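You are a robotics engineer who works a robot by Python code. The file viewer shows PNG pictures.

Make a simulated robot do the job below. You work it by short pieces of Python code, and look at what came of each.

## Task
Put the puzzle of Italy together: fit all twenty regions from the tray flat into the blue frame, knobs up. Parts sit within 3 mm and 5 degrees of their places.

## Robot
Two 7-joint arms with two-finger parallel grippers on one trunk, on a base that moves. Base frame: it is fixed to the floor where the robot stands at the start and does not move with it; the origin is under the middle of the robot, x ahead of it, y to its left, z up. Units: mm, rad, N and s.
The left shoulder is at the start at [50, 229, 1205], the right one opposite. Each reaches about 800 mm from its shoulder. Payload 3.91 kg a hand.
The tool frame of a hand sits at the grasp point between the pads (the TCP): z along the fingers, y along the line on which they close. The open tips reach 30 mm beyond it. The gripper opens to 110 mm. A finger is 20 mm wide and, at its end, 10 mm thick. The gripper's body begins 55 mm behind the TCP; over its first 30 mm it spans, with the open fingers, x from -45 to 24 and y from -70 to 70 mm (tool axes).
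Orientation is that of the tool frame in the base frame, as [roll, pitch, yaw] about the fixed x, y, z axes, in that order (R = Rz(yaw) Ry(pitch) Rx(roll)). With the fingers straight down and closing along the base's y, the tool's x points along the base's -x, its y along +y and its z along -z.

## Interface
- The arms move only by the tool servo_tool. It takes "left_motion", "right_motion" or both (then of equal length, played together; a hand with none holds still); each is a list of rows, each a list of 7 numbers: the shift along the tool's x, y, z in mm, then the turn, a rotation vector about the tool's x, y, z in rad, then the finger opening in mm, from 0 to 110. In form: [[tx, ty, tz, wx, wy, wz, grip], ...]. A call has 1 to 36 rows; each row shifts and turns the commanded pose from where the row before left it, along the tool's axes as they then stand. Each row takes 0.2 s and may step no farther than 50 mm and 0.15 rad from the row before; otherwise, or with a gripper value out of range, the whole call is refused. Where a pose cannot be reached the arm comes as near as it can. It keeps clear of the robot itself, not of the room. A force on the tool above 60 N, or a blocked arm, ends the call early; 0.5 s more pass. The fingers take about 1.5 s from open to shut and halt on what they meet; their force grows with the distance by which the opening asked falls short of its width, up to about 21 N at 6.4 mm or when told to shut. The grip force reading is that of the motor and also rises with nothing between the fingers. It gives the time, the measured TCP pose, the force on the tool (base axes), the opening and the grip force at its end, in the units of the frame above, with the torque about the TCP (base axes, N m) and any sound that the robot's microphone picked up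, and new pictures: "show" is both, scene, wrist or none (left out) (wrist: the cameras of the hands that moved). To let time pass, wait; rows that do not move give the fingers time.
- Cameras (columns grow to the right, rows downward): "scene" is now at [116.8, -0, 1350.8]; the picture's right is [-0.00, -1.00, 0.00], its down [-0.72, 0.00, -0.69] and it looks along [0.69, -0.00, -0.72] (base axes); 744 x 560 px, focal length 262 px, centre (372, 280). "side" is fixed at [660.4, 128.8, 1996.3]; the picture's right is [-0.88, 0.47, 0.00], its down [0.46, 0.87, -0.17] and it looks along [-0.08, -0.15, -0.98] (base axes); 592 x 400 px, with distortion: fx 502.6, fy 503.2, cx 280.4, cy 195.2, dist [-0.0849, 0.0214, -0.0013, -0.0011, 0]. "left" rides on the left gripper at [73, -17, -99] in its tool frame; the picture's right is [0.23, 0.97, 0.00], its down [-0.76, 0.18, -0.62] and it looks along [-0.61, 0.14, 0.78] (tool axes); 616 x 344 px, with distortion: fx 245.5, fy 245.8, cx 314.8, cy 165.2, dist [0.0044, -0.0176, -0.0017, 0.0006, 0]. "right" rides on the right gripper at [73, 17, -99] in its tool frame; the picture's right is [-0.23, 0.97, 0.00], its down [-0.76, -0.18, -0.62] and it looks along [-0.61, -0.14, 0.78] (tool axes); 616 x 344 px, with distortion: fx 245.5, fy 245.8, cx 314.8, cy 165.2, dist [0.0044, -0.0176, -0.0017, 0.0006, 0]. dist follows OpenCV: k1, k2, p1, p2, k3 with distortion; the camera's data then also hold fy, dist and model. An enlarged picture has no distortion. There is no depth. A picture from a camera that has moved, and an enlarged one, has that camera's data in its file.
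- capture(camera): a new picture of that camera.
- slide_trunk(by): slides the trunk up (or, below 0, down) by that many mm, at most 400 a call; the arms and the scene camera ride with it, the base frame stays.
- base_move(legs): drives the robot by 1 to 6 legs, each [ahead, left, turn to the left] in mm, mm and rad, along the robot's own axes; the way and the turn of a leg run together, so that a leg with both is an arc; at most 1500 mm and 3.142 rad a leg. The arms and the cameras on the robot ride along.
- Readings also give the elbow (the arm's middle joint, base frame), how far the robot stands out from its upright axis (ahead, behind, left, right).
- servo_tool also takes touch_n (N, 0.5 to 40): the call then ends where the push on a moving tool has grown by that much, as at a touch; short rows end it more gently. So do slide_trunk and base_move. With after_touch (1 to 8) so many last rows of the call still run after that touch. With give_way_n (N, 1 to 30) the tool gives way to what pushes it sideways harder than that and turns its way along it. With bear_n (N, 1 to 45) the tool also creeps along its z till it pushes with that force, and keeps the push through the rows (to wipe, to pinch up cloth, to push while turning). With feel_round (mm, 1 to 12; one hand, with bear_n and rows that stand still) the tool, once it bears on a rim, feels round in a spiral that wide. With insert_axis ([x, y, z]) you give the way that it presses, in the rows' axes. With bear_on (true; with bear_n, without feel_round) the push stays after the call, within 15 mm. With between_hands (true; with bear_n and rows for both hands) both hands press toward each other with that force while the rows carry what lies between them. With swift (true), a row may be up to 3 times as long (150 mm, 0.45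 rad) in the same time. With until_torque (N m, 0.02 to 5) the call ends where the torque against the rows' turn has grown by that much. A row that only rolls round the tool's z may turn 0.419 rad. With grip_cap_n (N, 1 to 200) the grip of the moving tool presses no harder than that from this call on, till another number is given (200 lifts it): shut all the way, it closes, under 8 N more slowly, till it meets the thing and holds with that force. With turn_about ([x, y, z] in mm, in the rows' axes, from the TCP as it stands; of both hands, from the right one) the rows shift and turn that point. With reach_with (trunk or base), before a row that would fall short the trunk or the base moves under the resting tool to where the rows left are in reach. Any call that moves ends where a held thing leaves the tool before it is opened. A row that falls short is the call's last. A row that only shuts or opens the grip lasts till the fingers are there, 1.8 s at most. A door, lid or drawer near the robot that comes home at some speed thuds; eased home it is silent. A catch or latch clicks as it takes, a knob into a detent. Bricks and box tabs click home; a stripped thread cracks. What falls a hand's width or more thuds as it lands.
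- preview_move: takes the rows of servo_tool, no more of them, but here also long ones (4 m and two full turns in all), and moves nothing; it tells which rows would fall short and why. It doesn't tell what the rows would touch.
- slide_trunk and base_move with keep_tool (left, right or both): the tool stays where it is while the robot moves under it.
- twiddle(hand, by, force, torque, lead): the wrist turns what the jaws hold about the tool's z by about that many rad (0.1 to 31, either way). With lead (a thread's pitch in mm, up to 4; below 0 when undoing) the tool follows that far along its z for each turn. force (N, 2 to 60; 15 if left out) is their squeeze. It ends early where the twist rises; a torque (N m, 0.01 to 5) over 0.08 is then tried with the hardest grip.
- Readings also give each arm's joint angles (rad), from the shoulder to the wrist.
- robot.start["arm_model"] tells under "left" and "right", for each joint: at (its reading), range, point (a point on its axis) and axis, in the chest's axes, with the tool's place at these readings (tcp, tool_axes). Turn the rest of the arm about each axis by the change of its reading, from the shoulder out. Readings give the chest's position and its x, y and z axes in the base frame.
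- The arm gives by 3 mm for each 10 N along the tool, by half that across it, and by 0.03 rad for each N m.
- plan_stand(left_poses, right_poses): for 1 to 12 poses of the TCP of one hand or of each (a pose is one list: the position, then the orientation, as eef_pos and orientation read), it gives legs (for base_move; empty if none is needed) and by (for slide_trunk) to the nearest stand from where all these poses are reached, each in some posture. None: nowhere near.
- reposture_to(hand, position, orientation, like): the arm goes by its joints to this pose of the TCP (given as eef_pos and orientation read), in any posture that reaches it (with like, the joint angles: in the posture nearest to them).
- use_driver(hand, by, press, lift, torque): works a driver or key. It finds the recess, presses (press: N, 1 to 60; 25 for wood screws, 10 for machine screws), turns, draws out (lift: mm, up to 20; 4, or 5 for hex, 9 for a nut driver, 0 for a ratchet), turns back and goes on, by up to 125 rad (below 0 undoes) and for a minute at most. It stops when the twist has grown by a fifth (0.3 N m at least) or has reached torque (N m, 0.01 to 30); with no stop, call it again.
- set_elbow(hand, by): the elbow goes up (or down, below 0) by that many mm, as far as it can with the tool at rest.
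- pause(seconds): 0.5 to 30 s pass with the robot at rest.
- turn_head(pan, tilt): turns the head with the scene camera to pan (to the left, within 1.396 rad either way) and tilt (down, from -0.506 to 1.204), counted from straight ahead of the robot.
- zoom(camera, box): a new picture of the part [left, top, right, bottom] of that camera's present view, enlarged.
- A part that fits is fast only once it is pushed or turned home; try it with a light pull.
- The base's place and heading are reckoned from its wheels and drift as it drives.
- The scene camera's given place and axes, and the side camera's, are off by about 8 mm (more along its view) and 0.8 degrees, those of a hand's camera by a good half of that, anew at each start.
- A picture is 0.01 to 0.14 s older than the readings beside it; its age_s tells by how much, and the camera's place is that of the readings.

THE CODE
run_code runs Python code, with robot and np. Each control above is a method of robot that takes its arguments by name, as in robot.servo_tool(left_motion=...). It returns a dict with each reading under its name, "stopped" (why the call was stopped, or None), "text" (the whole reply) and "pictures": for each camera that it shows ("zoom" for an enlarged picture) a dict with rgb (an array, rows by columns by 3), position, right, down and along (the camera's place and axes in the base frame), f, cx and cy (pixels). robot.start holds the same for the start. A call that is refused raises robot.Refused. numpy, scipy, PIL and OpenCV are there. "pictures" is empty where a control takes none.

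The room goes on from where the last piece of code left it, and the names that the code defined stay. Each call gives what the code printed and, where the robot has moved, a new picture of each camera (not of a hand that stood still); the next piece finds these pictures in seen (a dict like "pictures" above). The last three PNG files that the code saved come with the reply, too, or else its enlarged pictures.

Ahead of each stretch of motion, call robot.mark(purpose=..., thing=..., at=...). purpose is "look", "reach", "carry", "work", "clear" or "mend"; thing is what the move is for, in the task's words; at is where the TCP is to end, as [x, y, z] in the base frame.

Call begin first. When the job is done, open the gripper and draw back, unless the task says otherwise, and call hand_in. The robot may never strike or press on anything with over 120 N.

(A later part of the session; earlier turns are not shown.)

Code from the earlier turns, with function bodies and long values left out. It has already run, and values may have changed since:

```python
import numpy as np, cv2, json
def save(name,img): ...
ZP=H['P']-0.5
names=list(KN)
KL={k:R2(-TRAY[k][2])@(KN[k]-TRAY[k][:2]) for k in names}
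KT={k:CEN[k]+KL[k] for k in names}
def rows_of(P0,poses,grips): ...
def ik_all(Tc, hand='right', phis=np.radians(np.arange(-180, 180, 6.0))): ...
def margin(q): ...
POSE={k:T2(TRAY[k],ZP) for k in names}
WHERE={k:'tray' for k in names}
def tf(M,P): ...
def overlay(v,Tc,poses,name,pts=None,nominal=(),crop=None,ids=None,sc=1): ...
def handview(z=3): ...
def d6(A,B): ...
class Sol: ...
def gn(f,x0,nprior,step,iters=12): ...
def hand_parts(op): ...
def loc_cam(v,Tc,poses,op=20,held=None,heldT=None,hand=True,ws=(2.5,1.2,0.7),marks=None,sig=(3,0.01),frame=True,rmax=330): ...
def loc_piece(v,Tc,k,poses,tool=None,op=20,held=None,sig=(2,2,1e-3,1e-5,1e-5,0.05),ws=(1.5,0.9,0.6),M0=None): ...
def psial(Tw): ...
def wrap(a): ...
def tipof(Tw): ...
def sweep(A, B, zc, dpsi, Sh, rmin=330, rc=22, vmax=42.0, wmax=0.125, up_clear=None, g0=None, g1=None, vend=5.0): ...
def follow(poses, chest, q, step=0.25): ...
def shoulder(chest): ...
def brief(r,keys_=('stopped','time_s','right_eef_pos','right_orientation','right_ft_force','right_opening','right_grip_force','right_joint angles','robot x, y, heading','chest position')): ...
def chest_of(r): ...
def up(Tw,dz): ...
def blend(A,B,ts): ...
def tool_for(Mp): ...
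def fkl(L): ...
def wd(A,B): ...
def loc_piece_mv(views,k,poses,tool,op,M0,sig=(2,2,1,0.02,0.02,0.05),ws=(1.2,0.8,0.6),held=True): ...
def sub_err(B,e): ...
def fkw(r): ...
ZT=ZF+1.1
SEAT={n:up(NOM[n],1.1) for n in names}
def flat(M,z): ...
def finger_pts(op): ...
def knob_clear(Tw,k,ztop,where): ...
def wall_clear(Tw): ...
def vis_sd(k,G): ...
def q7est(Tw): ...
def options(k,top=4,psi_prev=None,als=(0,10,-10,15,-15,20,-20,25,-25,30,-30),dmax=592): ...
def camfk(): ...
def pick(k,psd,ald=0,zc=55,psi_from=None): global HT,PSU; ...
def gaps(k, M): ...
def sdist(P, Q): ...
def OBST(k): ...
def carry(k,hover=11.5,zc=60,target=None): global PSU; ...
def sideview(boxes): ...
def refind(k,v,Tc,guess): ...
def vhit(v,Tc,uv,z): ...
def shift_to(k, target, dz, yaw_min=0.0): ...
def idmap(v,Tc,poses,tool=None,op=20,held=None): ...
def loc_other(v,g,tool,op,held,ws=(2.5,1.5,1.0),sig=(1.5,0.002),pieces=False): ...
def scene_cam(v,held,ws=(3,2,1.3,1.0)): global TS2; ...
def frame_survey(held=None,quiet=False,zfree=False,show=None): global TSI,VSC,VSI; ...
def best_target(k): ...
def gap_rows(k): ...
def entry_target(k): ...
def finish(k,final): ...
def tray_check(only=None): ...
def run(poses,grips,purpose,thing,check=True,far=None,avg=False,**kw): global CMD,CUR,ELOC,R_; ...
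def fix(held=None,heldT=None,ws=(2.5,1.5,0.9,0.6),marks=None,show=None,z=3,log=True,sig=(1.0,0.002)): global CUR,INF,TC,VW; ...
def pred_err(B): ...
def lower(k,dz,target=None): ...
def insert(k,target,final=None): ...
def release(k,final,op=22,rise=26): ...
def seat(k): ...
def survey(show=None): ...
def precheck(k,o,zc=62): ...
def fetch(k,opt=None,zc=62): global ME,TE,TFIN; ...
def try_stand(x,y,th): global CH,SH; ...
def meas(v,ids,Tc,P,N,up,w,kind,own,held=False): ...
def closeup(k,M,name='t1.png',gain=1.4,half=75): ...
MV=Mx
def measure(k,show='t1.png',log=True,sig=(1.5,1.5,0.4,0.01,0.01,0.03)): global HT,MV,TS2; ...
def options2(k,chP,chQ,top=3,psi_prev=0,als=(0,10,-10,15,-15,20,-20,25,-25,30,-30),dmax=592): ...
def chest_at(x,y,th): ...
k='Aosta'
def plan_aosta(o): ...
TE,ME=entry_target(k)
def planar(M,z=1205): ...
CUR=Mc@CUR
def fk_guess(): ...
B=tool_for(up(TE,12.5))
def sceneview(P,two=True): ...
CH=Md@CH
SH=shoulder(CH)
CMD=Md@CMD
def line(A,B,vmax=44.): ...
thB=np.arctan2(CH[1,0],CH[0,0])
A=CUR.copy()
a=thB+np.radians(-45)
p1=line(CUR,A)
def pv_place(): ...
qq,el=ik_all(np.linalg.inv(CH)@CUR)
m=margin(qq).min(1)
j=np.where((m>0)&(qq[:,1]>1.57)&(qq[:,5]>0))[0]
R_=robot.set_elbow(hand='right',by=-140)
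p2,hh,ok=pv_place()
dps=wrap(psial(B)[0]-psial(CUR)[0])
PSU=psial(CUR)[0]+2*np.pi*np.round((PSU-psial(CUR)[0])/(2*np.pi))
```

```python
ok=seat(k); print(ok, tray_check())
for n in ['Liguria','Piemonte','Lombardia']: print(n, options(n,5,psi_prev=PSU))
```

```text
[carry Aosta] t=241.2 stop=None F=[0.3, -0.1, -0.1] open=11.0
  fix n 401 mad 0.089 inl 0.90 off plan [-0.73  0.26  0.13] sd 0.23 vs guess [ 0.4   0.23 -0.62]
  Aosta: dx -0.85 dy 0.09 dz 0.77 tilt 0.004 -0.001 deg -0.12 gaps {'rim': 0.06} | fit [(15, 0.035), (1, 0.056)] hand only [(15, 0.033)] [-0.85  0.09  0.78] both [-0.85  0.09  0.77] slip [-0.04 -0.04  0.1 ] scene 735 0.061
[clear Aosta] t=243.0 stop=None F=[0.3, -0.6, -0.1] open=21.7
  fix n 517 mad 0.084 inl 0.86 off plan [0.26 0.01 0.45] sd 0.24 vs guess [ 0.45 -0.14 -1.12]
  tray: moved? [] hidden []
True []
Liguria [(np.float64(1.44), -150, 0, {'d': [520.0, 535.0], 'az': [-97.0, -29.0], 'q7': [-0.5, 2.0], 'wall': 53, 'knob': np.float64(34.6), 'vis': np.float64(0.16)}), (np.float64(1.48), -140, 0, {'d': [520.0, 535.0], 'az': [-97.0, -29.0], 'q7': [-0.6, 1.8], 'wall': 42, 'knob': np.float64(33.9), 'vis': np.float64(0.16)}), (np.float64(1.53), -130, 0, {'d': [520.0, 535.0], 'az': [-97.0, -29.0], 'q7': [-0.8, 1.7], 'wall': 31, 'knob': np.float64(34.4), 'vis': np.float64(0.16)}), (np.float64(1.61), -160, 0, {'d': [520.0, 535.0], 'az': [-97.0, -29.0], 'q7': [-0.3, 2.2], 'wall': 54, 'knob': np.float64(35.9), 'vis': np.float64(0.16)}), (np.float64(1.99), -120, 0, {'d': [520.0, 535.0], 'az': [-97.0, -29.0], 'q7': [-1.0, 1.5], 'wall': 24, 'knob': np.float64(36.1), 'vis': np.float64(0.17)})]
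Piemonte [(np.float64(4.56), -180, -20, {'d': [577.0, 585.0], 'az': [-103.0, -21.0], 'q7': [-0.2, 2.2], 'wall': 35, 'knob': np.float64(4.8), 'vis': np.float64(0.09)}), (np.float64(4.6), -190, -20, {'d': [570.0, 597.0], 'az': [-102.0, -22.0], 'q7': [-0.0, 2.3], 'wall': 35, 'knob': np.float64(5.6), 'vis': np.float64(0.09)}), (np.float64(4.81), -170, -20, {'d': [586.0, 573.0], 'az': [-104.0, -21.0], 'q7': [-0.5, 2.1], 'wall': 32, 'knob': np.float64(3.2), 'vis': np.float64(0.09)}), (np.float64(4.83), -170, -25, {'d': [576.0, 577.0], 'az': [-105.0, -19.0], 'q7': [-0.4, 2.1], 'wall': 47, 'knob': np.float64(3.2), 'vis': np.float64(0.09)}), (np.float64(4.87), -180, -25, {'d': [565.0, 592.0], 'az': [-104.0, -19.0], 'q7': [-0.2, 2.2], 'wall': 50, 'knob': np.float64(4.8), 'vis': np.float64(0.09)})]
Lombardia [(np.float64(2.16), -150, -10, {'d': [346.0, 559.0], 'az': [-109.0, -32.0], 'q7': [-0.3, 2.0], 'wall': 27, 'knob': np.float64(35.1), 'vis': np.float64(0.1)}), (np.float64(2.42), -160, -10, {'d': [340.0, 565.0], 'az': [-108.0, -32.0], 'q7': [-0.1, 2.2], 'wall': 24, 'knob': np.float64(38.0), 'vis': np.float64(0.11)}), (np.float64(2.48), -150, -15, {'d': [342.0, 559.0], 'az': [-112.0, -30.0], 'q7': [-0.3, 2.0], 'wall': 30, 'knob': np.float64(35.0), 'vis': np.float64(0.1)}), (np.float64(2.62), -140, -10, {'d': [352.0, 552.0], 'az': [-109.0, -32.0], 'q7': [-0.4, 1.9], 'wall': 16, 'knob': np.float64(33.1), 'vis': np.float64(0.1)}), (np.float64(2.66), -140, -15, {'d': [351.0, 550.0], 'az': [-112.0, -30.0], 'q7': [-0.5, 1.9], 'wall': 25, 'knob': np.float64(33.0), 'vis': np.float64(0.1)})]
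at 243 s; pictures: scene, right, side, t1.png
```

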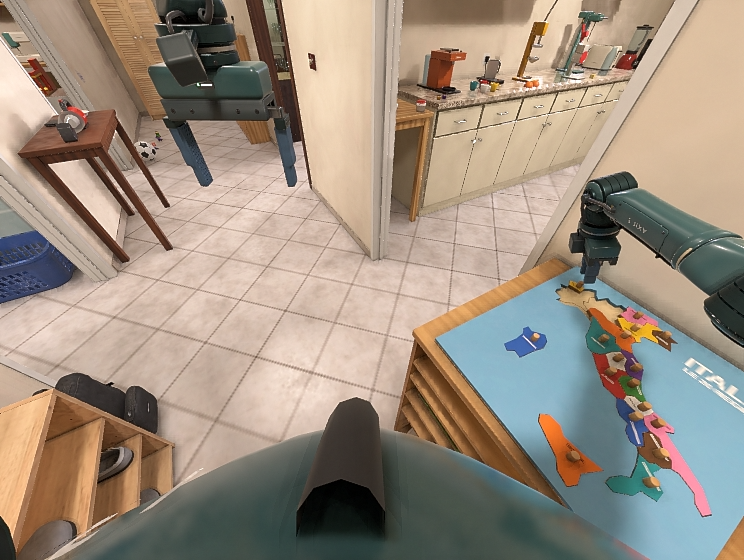

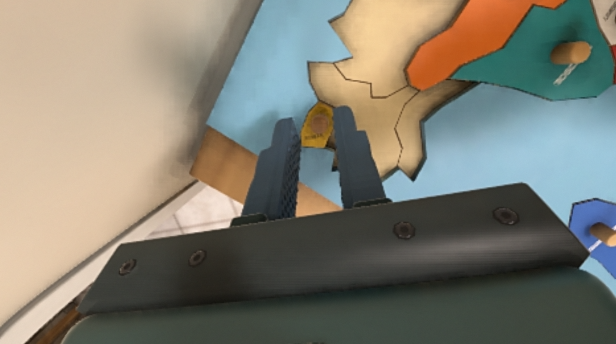

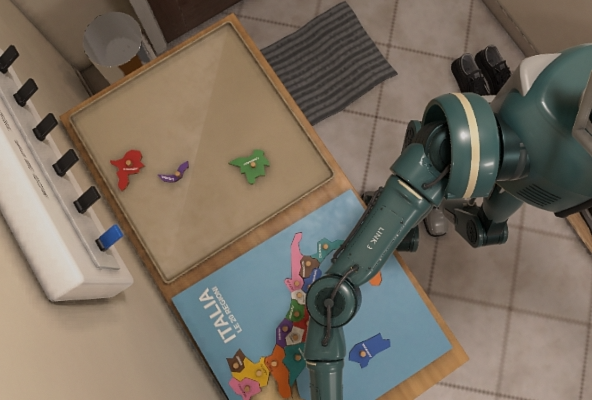

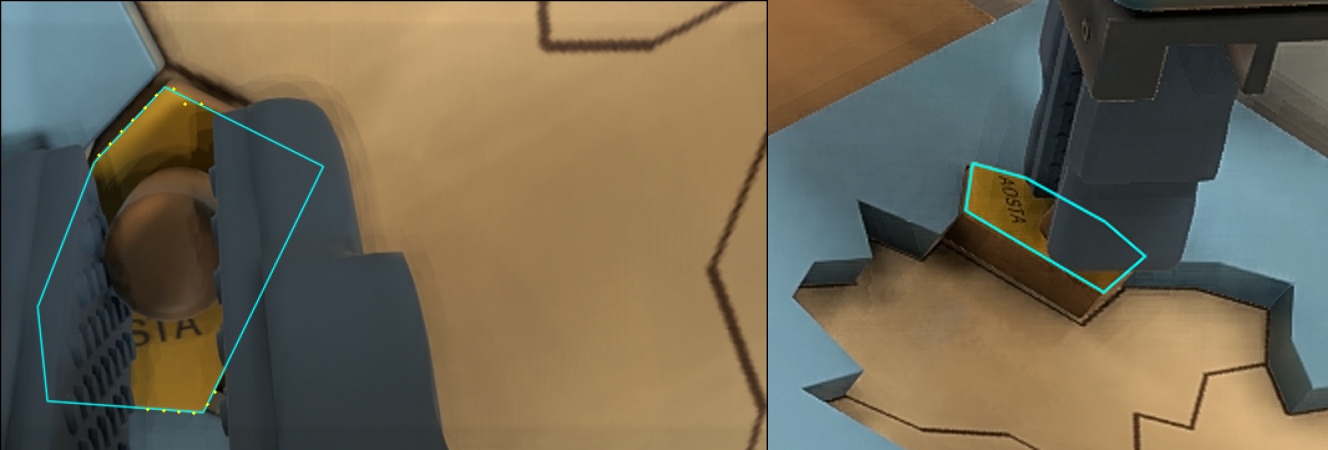

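```python
frame_survey(quiet=False)
```

```text
  seated: Marche(0.10,0.22,0.12°) Emilia(0.23,0.58,-0.30°) Trentino(0.24,-0.40,0.22°) Puglia(0.40,0.64,-0.00°) Sardegna(-0.22,0.55,-0.01°) Aosta(-0.50,-0.04,-0.23°) Veneto(0.34,-0.15,0.08°) Friuli(-0.13,-0.16,-0.27°) Abruzzo(0.23,0.45,0.25°) Calabria(0.01,-0.37,-0.20°) Campania(-0.24,0.04,0.02°) Sicilia(0.45,-0.05,-0.23°) Molise(0.29,-0.14,0.44°) Basilicata(-0.02,-0.48,0.11°) Toscana(0.06,-0.01,-0.07°) Umbria(-0.30,-0.40,-0.06°) Lazio(0.06,-0.61,0.19°) | cams 779 0.059 428 0.079
at 243 s; pictures: 1247_zoom.png, 1248_zoom.png, 1249_zoom.png
```

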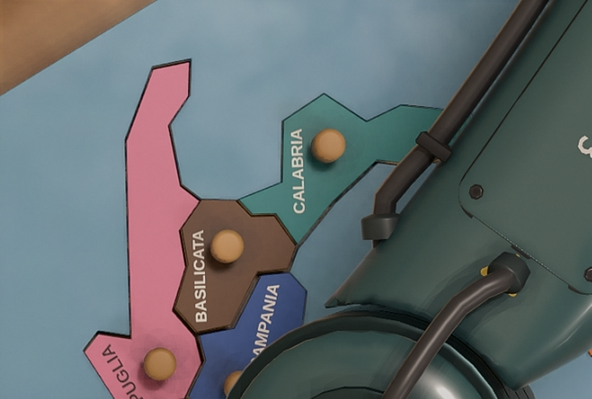

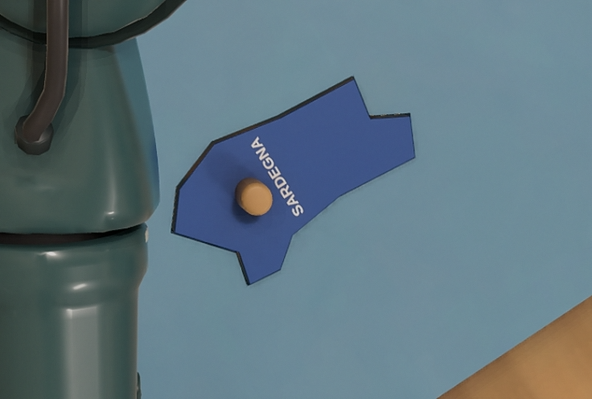

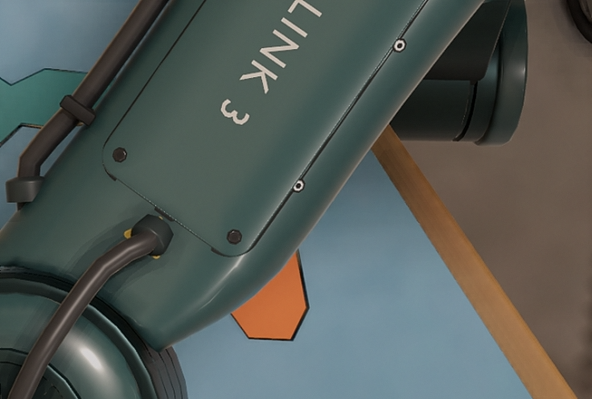

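```python
import itertools
W0=dict(WHERE); P0={n:POSE[n].copy() for n in names}
for order in itertools.permutations(['Liguria','Piemonte','Lombardia']):
    s=[]
    for n in order:
        M,m=entry_target(n); F=best_target(n)
        WHERE[n]='tray'
        pp=POSE[n]; o=options(n,1,psi_prev=np.radians(-150))
        s.append('%s m=%.2f %s'%(n,m,(o[0][1],o[0][2],o[0][3]['knob'],o[0][3]['wall']) if o else None))
        WHERE[n]='frame'; POSE[n]=F
    WHERE.update(W0); POSE.update({n:P0[n].copy() for n in names})
    print(s)
print({n:KT[n].round(1) for n in ['Aosta','Piemonte','Liguria','Lombardia']})
im=seen['scene']['rgb']; save('t1.png',im[200:400,500:744])
```

```text
['Liguria m=0.76 (-150, 0, np.float64(34.3), 53)', 'Piemonte m=0.58 (-170, -20, np.float64(2.9), 32)', 'Lombardia m=0.60 (-150, -10, np.float64(35.1), 27)']
['Liguria m=0.76 (-150, 0, np.float64(34.3), 53)', 'Lombardia m=0.60 (-150, -10, np.float64(35.1), 27)', 'Piemonte m=0.58 (-170, -20, np.float64(2.9), 32)']
['Piemonte m=0.58 (-180, -20, np.float64(4.5), 35)', 'Liguria m=0.74 (-150, 0, np.float64(4.6), 53)', 'Lombardia m=0.60 (-150, -10, np.float64(35.1), 27)']
['Piemonte m=0.58 (-180, -20, np.float64(4.5), 35)', 'Lombardia m=0.60 (-150, -10, np.float64(35.1), 27)', 'Liguria m=0.74 (-150, 0, np.float64(4.6), 53)']
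['Lombardia m=0.60 (-150, -10, np.float64(35.1), 27)', 'Liguria m=0.76 (-150, 0, np.float64(34.3), 53)', 'Piemonte m=0.58 (-170, -20, np.float64(2.9), 32)']
['Lombardia m=0.60 (-150, -10, np.float64(35.1), 27)', 'Piemonte m=0.58 (-180, -20, np.float64(4.5), 35)', 'Liguria m=0.74 (-150, 0, np.float64(4.6), 53)']
{'Aosta': array([788.7, 412.5]), 'Piemonte': array([755.7, 403.3]), 'Liguria': array([733.6, 378.6]), 'Lombardia': array([790.7, 341.4])}
at 243 s; pictures: t1.png
```

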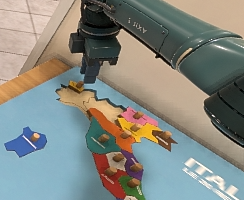

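```python
k='Piemonte'
for o in options(k,8,psi_prev=PSU):
    print(o, precheck(k,o,58))
print(R_['right_joint angles'],R_['right_elbow'],R_['trunk travel left (down, up)'],R_['chest position'],SH)
save('t1.png',seen['side']['rgb'] if 'side' in seen else robot.capture(camera='side')['pictures']['side']['rgb'])
```

```text
(np.float64(4.67), -180, -20, {'d': [577.0, 585.0], 'az': [-103.0, -21.0], 'q7': [-0.2, 2.2], 'wall': 35, 'knob': np.float64(4.5), 'vis': np.float64(0.09)}) (np.True_, ('every row is in reach', 24, 25, 27))
(np.float64(4.72), -190, -20, {'d': [570.0, 597.0], 'az': [-102.0, -22.0], 'q7': [-0.0, 2.3], 'wall': 35, 'knob': np.float64(5.2), 'vis': np.float64(0.09)}) (np.True_, ('every row is in reach', 24, 25, 28))
(np.float64(4.92), -170, -20, {'d': [586.0, 573.0], 'az': [-104.0, -21.0], 'q7': [-0.5, 2.1], 'wall': 32, 'knob': np.float64(2.9), 'vis': np.float64(0.09)}) (np.True_, ('every row is in reach', 24, 25, 25))
(np.float64(4.93), -170, -25, {'d': [576.0, 577.0], 'az': [-105.0, -19.0], 'q7': [-0.4, 2.1], 'wall': 47, 'knob': np.float64(2.9), 'vis': np.float64(0.09)}) (np.True_, ('every row is in reach', 24, 25, 28))
(np.float64(4.98), -180, -25, {'d': [565.0, 592.0], 'az': [-104.0, -19.0], 'q7': [-0.2, 2.2], 'wall': 50, 'knob': np.float64(4.5), 'vis': np.float64(0.09)}) (np.True_, ('every row is in reach', 24, 25, 28))
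(np.float64(5.13), -190, -15, {'d': [585.0, 588.0], 'az': [-101.0, -23.0], 'q7': [-0.1, 2.4], 'wall': 21, 'knob': np.float64(5.2), 'vis': np.float64(0.09)}) (np.True_, ('every row is in reach', 24, 25, 21))
(np.float64(5.14), -180, -15, {'d': [590.0, 579.0], 'az': [-102.0, -23.0], 'q7': [-0.3, 2.2], 'wall': 20, 'knob': np.float64(4.5), 'vis': np.float64(0.09)}) (np.True_, ('every row is in reach', 24, 25, 19))
(np.float64(5.23), -170, -30, {'d': [567.0, 581.0], 'az': [-107.0, -17.0], 'q7': [-0.4, 2.1], 'wall': 63, 'knob': np.float64(2.9), 'vis': np.float64(0.09)}) (np.True_, ('every row is in reach', 24, 25, 28))
[1.243, 0.738, -1.196, 0.752, -2.176, 1.585, 1.855] [589.5, 191.8, 1131.8] [-424.0, 79.0] [85.8, 114.3, 1206.5] [ 315.25318761   66.22677582 1205.        ]
at 243 s; pictures: scene, side, t1.png
```

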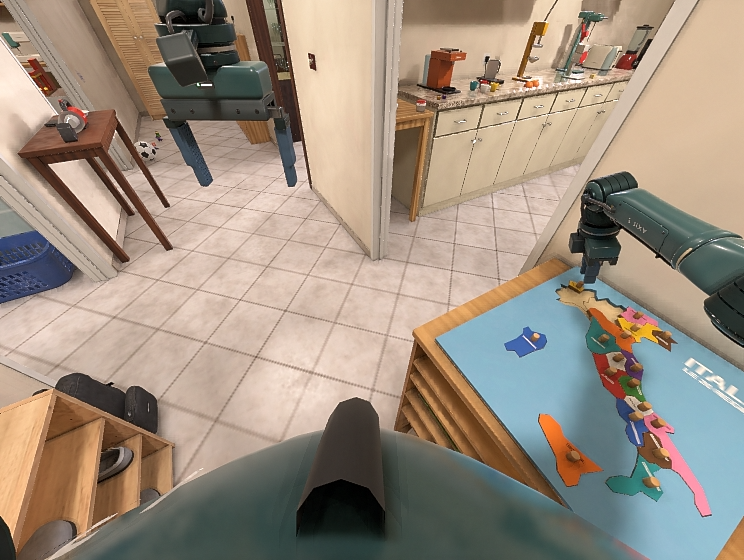

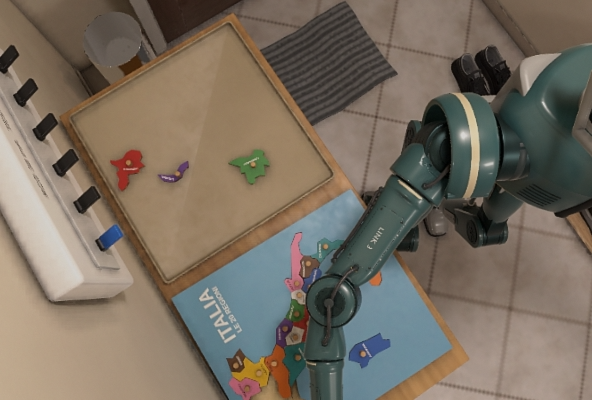

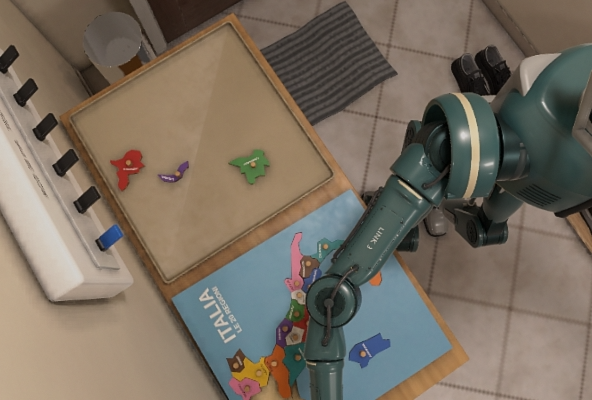

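```python
k='Piemonte'
pick(k,-180,-20,zc=58); frame_survey(k,quiet=True)
TE,ME=entry_target(k); TFIN=best_target(k); print('  entry',d6(SEAT[k],TE)[[0,1,5]].round(3),'margin',ME,'final',d6(SEAT[k],TFIN)[[0,1,5]].round(3),gaps(k,TFIN))
B=tool_for(up(TE,14)); p2,hh,ok=pv_place(); print(ok,len(p2), knob_clear(tool_for(TE),k,ZT,'frame'))
closeup(k,POSE[k])
```

```text
[reach Piemonte] t=248.9 stop=None F=[0.1, -0.1, 0.6] open=11.0 q=[ 1.63  2.14 -2.14  0.8  -1.1   0.84 -0.32] elbow z=1182.8
  fix n 3 mad 0.027 inl 0.67 off plan [ 2.17 -0.1   1.52] sd 0.98 vs guess [0.42 0.52 0.07]
  in hand n 135 mad 0.050 moved [ 0.065 -0.512  0.003] knob in tool [-5.68  0.08 35.48]
  seated:  | cams 773 0.053 859 0.112
  entry [-0.014 -0.101  0.001] margin 0.57 final [-0.02  -0.079  0.   ] {'rim': 0.57, 'Emilia': 0.75, 'Aosta': 0.76}
every row is in reach 33.50522371256341
True 25 4.450621737047777
at 249 s; pictures: scene, right, side, t1.png
```

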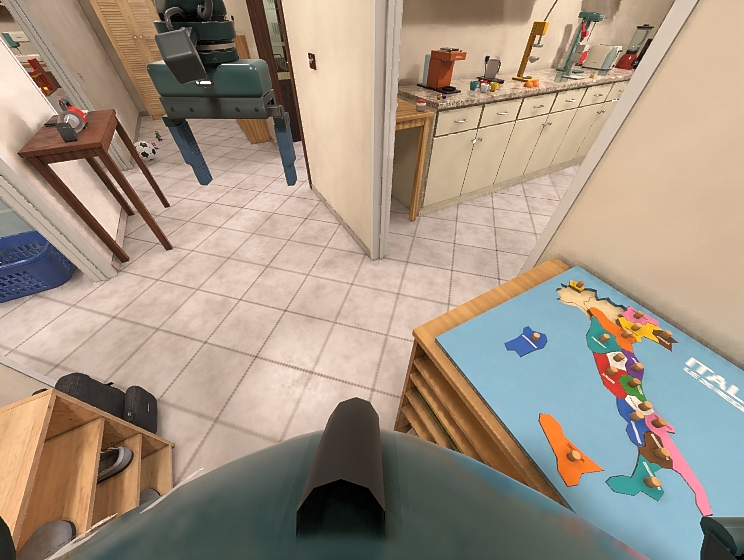

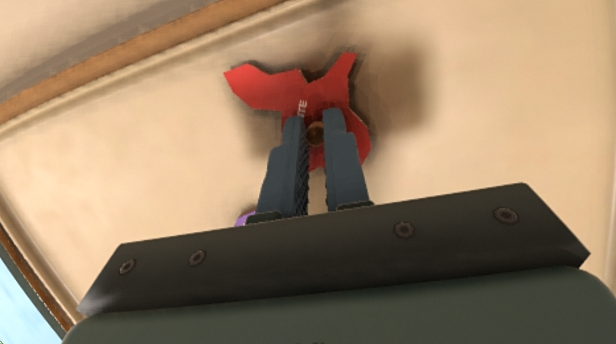

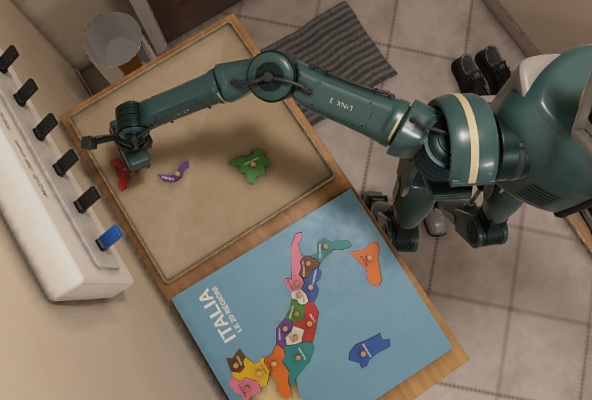

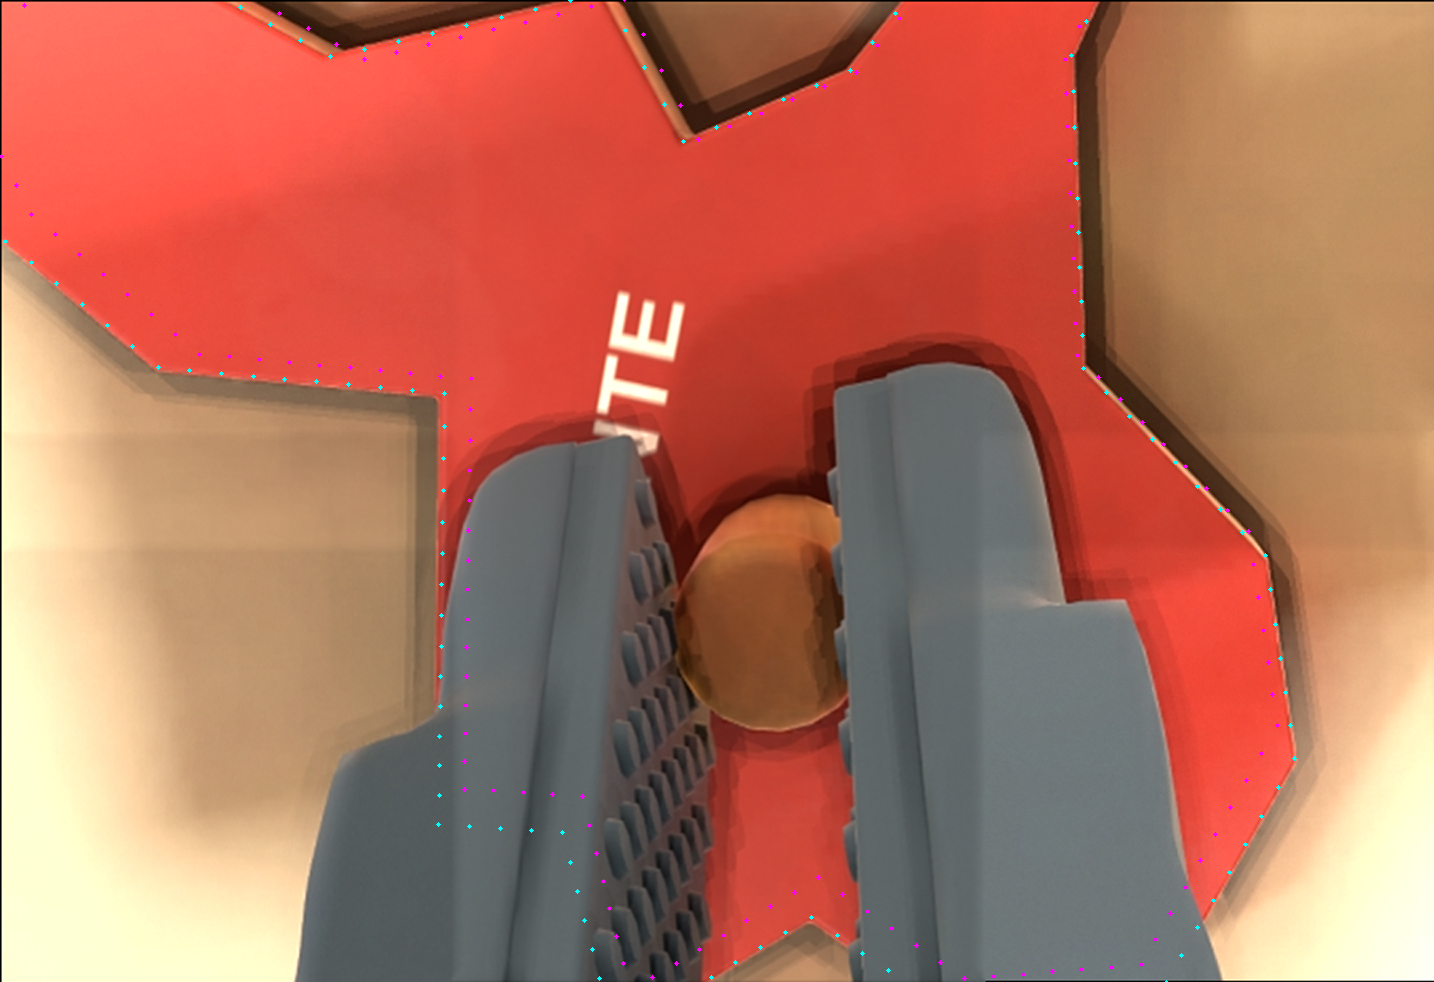

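```python
carry(k,hover=14,zc=62,target=TE); measure(k)
```

```text
[carry Piemonte] t=254.2 stop=None F=[-0.3, 0.7, -0.1] open=11.0 q=[ 1.18  0.7  -1.08  0.76 -2.22  1.73  2.2 ] elbow z=1116.4
  fix n 316 mad 0.109 inl 0.79 off plan [-0.08  0.48  0.25] sd 0.25 vs guess [0.21 0.68 0.61]
  Piemonte: dx -0.07 dy 0.66 dz 14.50 tilt -0.003 0.011 deg 0.55 gaps {'rim': -0.39, 'Emilia': 1.28, 'Aosta': 0.13} | fit [(135, 0.065), (173, 0.157)] hand only [(134, 0.047)] [-0.07  0.66 14.5 ] both [-0.08  0.56 15.11] slip [0.06 0.21 0.29] scene 634 0.073
at 254 s; pictures: scene, right, side, t1.png
```

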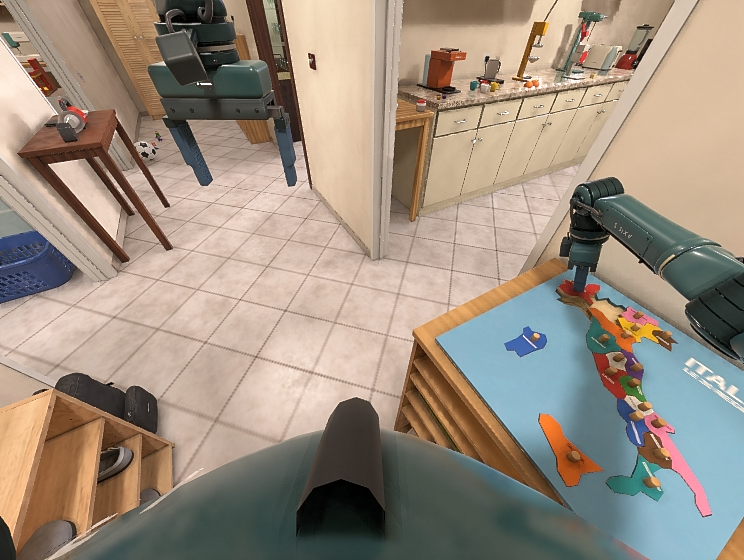

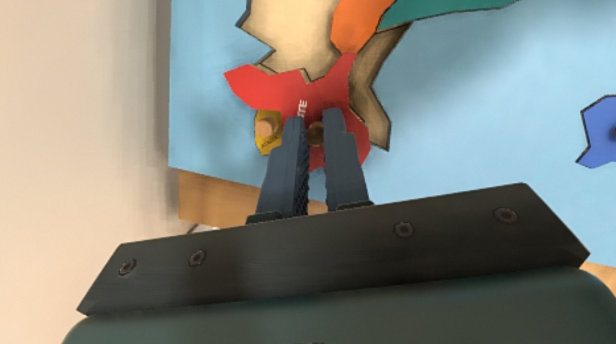

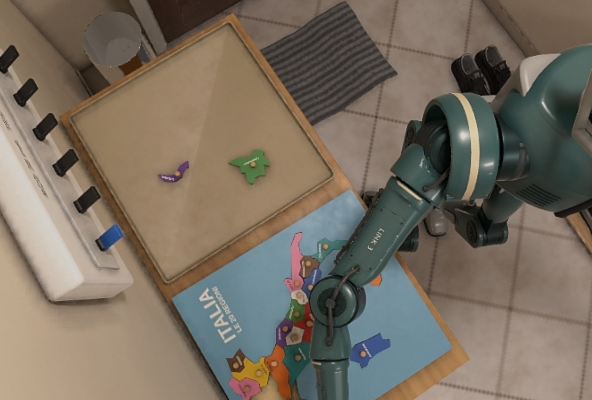

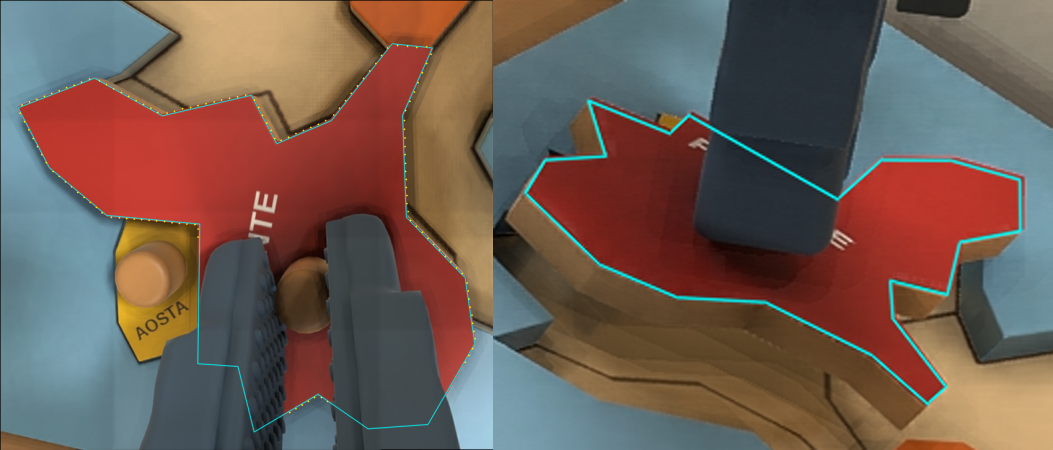

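```python
measure(k,log=False,sig=(1.5,1.5,2.0,0.02,0.02,0.03)); measure(k,log=False,sig=(1.5,1.5,2.0,0.02,0.02,0.03))
print(tf(np.linalg.inv(CUR)@MV,KL[k]).round(2))
```

```text
fix n 315 mad 0.114 inl 0.78 off plan [-0.01 -0.    0.01] sd 0.25 vs guess [0.17 0.57 0.51]
  Piemonte: dx -0.14 dy 0.53 dz 15.13 tilt 0.004 0.005 deg 0.53 gaps {'rim': -0.23, 'Emilia': 1.17, 'Aosta': 0.26} | fit [(134, 0.073), (173, 0.135)] hand only [(134, 0.046)] [-0.1   0.63 14.82] both [-0.14  0.53 15.13] slip [-0.02 -0.03  0.3 ] scene 633 0.071
  fix n 317 mad 0.114 inl 0.79 off plan [-0.  0.  0.] sd 0.25 vs guess [0.14 0.49 0.44]
  Piemonte: dx -0.08 dy 0.64 dz 14.81 tilt -0.008 0.016 deg 0.56 gaps {'rim': -0.38, 'Emilia': 1.26, 'Aosta': 0.14} | fit [(135, 0.071), (173, 0.157)] hand only [(134, 0.043)] [-0.08  0.64 14.81] both [-0.11  0.55 15.13] slip [ 0.07  0.11 -0.31] scene 643 0.067
[-5.61 -0.06 34.87]
at 254 s; pictures: t1.png
```

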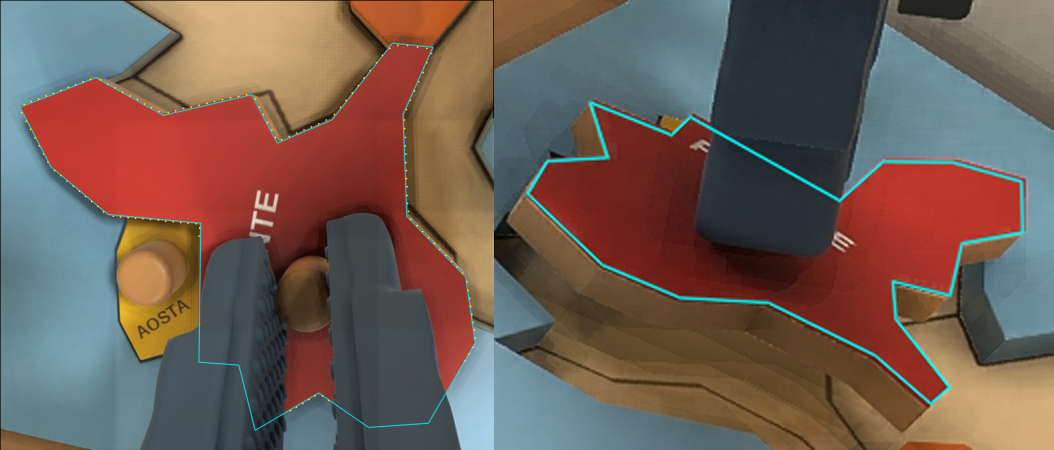

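```python
lower(k,10.3,TE); measure(k,log=False,sig=(1.5,1.5,1.0,0.01,0.01,0.03))
```

```text
[carry Piemonte] t=255.3 stop=None F=[-0.3, 0.7, -0.3] open=11.0
  fix n 300 mad 0.118 inl 0.79 off plan [-0.28  0.28  0.48] sd 0.25 vs guess [0.51 0.21 1.18]
  Piemonte: dx -0.25 dy 0.20 dz 10.87 tilt -0.010 0.014 deg 0.12 gaps {'rim': 0.24, 'Emilia': 1.02, 'Aosta': 0.81} | fit [(135, 0.062), (172, 0.145)] hand only [(134, 0.041)] [-0.25  0.2  10.87] both [-0.28  0.08 11.36] slip [-0.   -0.    0.07] scene 621 0.071
at 255 s; pictures: scene, right, side, t1.png
```

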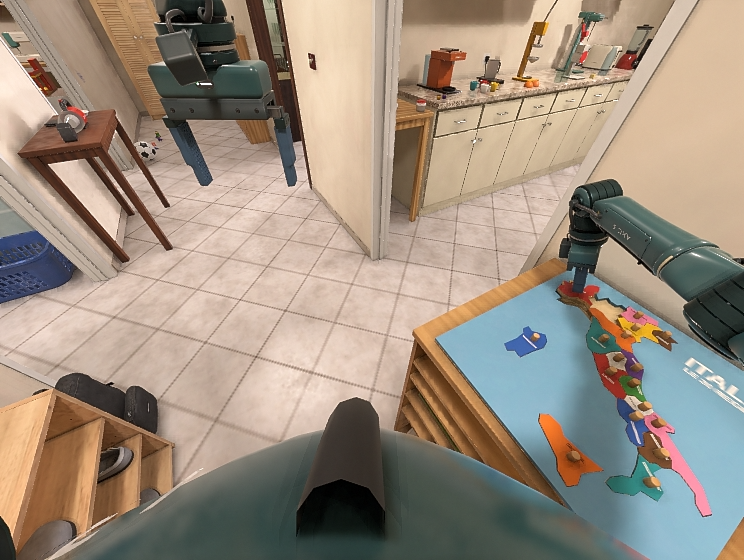

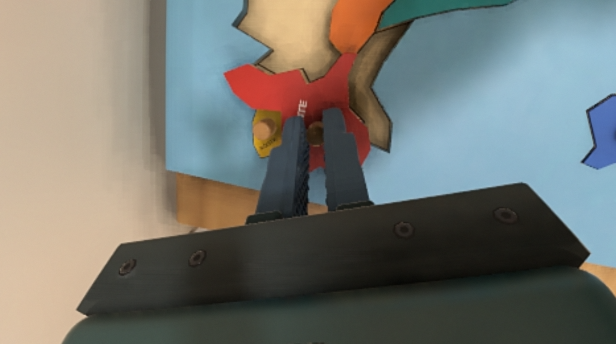

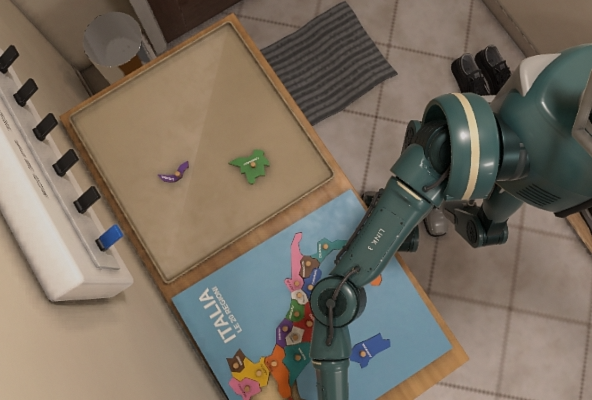

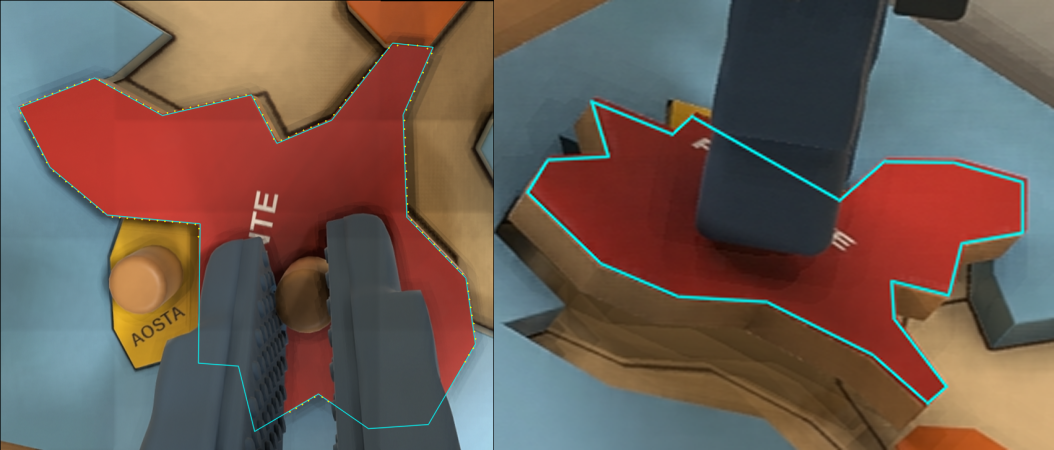

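```python
insert(k,TE,TFIN); ok=finish(k,TFIN); print(ok)
if ok: print(tray_check())
```

```text
[carry Piemonte] t=256.9 stop=None F=[0.4, -0.4, -0.6] open=11.0
  fix n 310 mad 0.095 inl 0.86 off plan [ 0.48 -0.48  0.37] sd 0.24 vs guess [ 0.45 -0.46  0.37]
  Piemonte: dx 0.41 dy -0.65 dz 1.29 tilt 0.004 0.007 deg 0.12 gaps {'rim': -0.1, 'Emilia': 0.07, 'Aosta': 0.45} | fit [(134, 0.071), (98, 0.099)] hand only [(134, 0.043)] [ 0.43 -0.56  0.99] both [ 0.41 -0.65  1.29] slip [-0.04 -0.03  0.05] scene 616 0.068
[clear Piemonte] t=259.0 stop=None F=[-0.5, -0.1, 0.0] open=21.7
  fix n 396 mad 0.116 inl 0.83 off plan [-0.21  0.47  0.41] sd 0.27 vs guess [ 0.63 -0.73  0.32]
True
  tray: moved? [] hidden []
[]
at 259 s; pictures: scene, right, side, t1.png
```

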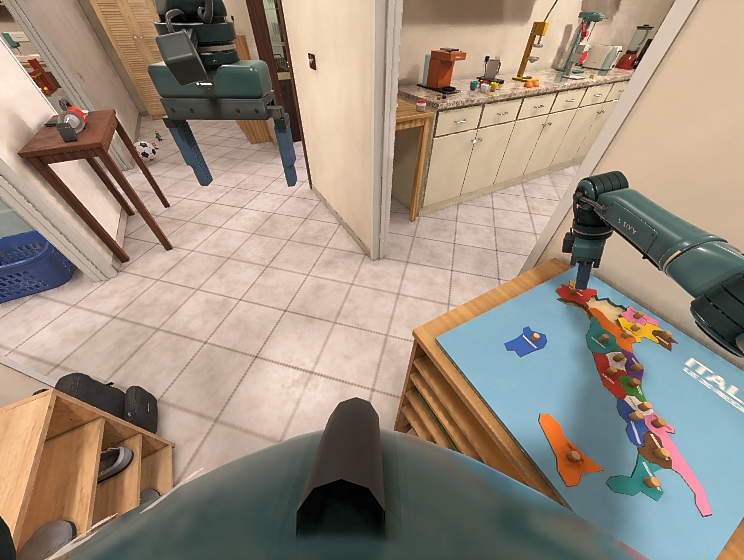

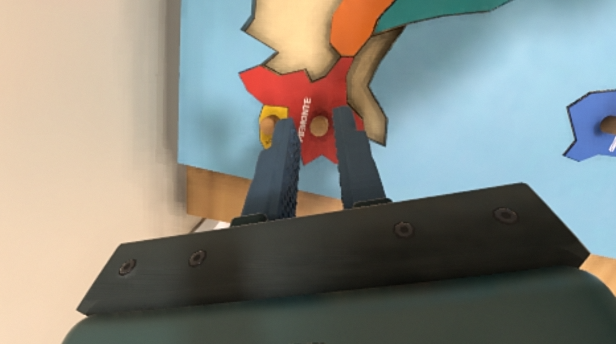

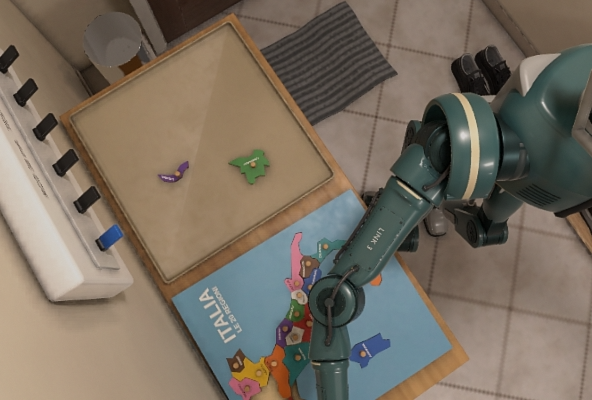

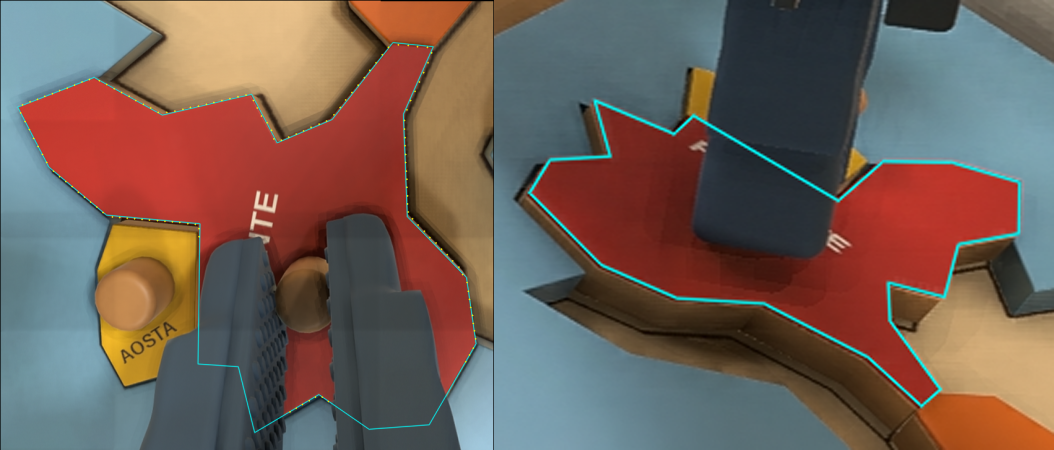

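```python
frame_survey(quiet=False)
k='Liguria'
for o in options(k,8,psi_prev=PSU): print(o,precheck(k,o,58))
print(np.degrees(PSU))
r=robot.zoom(camera='right',box=[220,10,420,180])['pictures']['zoom']['rgb']; save('t1.png',r)
```

```text
seated: Marche(0.11,0.22,0.15°) Emilia(0.21,0.58,-0.32°) Piemonte(-0.29,0.38,-0.15° ?[(169, 0.1), (11, 0.304)]) Trentino(0.24,-0.42,0.23°) Puglia(0.42,0.63,-0.01°) Sardegna(-0.25,0.52,0.02°) Aosta(-0.26,0.08,-0.16° ?[(24, 0.08), (0, 0)]) Veneto(0.34,-0.16,0.09°) Friuli(-0.12,-0.16,-0.30°) Abruzzo(0.20,0.43,0.24°) Calabria(0.03,-0.37,-0.19°) Campania(-0.25,0.02,-0.01°) Sicilia(0.45,-0.05,-0.22°) Molise(0.31,-0.13,0.43°) Basilicata(-0.04,-0.47,0.11°) Toscana(0.04,0.03,-0.04°) Umbria(-0.32,-0.39,-0.06°) Lazio(0.04,-0.57,0.15°) | cams 660 0.057 452 0.091
(np.float64(2.27), -150, 0, {'d': [520.0, 535.0], 'az': [-97.0, -29.0], 'q7': [-0.5, 2.0], 'wall': 53, 'knob': np.float64(4.6), 'vis': np.float64(0.16)}) (np.True_, ('every row is in reach', 22, 22, 41))
(np.float64(2.39), -140, 0, {'d': [520.0, 535.0], 'az': [-97.0, -29.0], 'q7': [-0.6, 1.8], 'wall': 42, 'knob': np.float64(4.4), 'vis': np.float64(0.16)}) (np.True_, ('every row is in reach', 22, 22, 35))
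(np.float64(2.71), -160, 0, {'d': [520.0, 535.0], 'az': [-97.0, -29.0], 'q7': [-0.3, 2.2], 'wall': 54, 'knob': np.float64(3.8), 'vis': np.float64(0.16)}) (np.True_, ('every row is in reach', 22, 22, 47))
(np.float64(2.77), -100, 0, {'d': [520.0, 535.0], 'az': [-97.0, -29.0], 'q7': [-1.3, 1.1], 'wall': 19, 'knob': np.float64(8.1), 'vis': np.float64(0.22)}) (np.True_, ('every row is in reach', 28, 22, 19))
(np.float64(2.79), -130, 0, {'d': [520.0, 535.0], 'az': [-97.0, -29.0], 'q7': [-0.8, 1.7], 'wall': 31, 'knob': np.float64(3.2), 'vis': np.float64(0.16)}) (np.True_, ('every row is in reach', 24, 22, 29))
(np.float64(2.83), -70, -10, {'d': [549.0, 499.0], 'az': [-100.0, -29.0], 'q7': [-2.0, 0.7], 'wall': 33, 'knob': np.float64(15.8), 'vis': np.float64(0.16)}) (np.True_, ('every row is in reach', 32, 22, 33))
(np.float64(2.95), -100, -10, {'d': [535.0, 505.0], 'az': [-101.0, -27.0], 'q7': [-1.4, 1.3], 'wall': 45, 'knob': np.float64(7.3), 'vis': np.float64(0.22)}) (np.True_, ('every row is in reach', 28, 22, 44))
(np.float64(3.0), -150, 10, {'d': [539.0, 541.0], 'az': [-94.0, -33.0], 'q7': [-0.4, 1.9], 'wall': 32, 'knob': np.float64(4.6), 'vis': np.float64(0.17)}) (np.True_, ('every row is in reach', 22, 22, 20))
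-242.2034237210052
at 259 s; pictures: scene, side, t1.png
```

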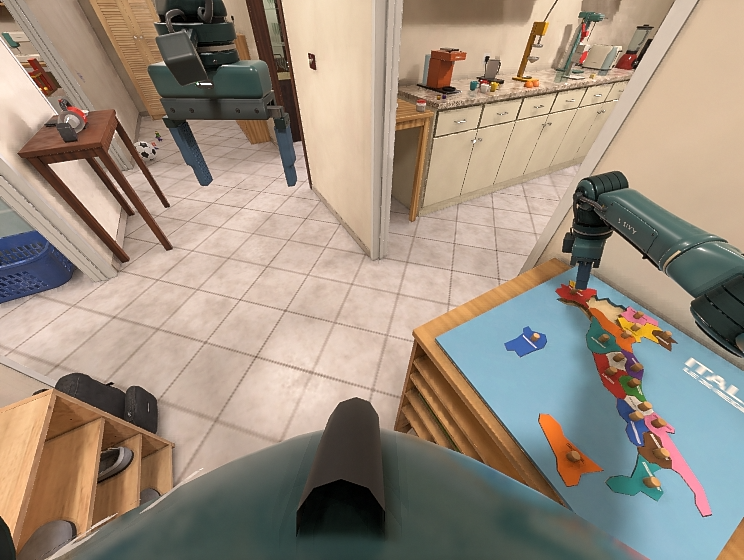

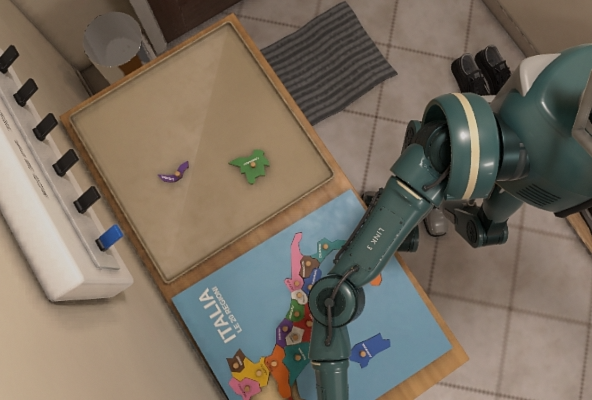

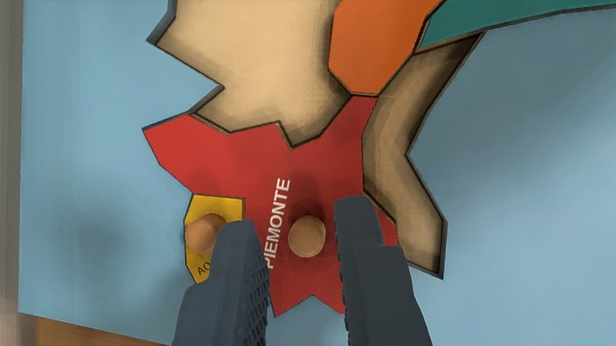

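```python
k='Liguria'
pick(k,-150,0,zc=58); frame_survey(k,quiet=False)
TE,ME=entry_target(k); TFIN=best_target(k); print('  entry',d6(SEAT[k],TE)[[0,1,5]].round(3),'margin',ME,'final',d6(SEAT[k],TFIN)[[0,1,5]].round(3),gaps(k,TFIN))
B=tool_for(up(TE,14)); p2,hh,ok=pv_place(); kc=knob_clear(tool_for(TE),k,ZT,'frame'); print(ok,len(p2),kc)
if ok and R_['right_joint angles'][0]>0.75 and kc>2.5:
    carry(k,hover=14,zc=62,target=TE); measure(k,sig=(1.5,1.5,0.8,0.01,0.01,0.03))
else: closeup(k,POSE[k])
```

```text
[reach Liguria] t=264.3 stop=None F=[-0.8, 1.0, -0.2] open=10.9 q=[ 1.24  2.17 -2.03  1.24 -1.08  0.97 -0.52] elbow z=1247.1
  fix n 0 mad 9.000 inl 0.00 off plan [ 0.79 -0.53  1.26] sd 1.0 vs guess [0. 0. 0.]
  in hand n 70 mad 0.021 moved [-1.622  0.103  0.002] knob in tool [-1.65  0.24 33.75]
  seated: Marche(0.10,0.16,0.16°) Emilia(0.23,0.55,-0.34°) Piemonte(-0.29,0.38,-0.09° ?[(183, 0.1), (11, 0.36)]) Trentino(0.27,-0.45,0.25°) Puglia(0.45,0.62,0.01°) Sardegna(-0.17,0.44,0.00°) Aosta(-0.35,-0.11,-0.25°) Veneto(0.37,-0.19,0.09°) Friuli(-0.10,-0.18,-0.28°) Abruzzo(0.21,0.36,0.26°) Calabria(0.08,-0.41,-0.19°) Campania(-0.23,0.01,0.07°) Sicilia(0.45,-0.11,-0.18°) Molise(0.26,-0.12,0.43°) Basilicata(0.04,-0.51,0.16°) Toscana(0.02,-0.00,-0.01°) Umbria(-0.29,-0.43,-0.09°) Lazio(0.05,-0.59,0.18°) | cams 668 0.06 851 0.111
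  entry [ 0.413 -0.153  0.001] margin 0.74 final [ 0.151 -0.024  0.001] {'rim': 0.63, 'Emilia': 1.28, 'Piemonte': 1.06, 'Toscana': 1.14}
every row is in reach 39.88956163450564
True 22 4.15652520558244
[carry Liguria] t=269.1 stop=None F=[0.5, 0.2, 0.5] open=10.9 q=[ 1.03  1.03 -1.02  1.17 -1.85  1.53  2.  ] elbow z=1121.7
  fix n 550 mad 0.110 inl 0.82 off plan [0.14 0.19 0.65] sd 0.13 vs guess [-0.47  0.3  -1.09]
  Liguria: dx 0.87 dy -0.18 dz 15.41 tilt 0.001 -0.002 deg 0.26 gaps {'rim': 0.75, 'Emilia': 0.47, 'Piemonte': 0.29, 'Toscana': 0.53} | fit [(69, 0.016), (89, 0.069)] hand only [(70, 0.014)] [ 0.75 -0.01 15.03] both [ 0.87 -0.18 15.41] slip [ 0.17 -0.07  0.41] scene 603 0.072
at 269 s; pictures: scene, right, side, t1.png
```

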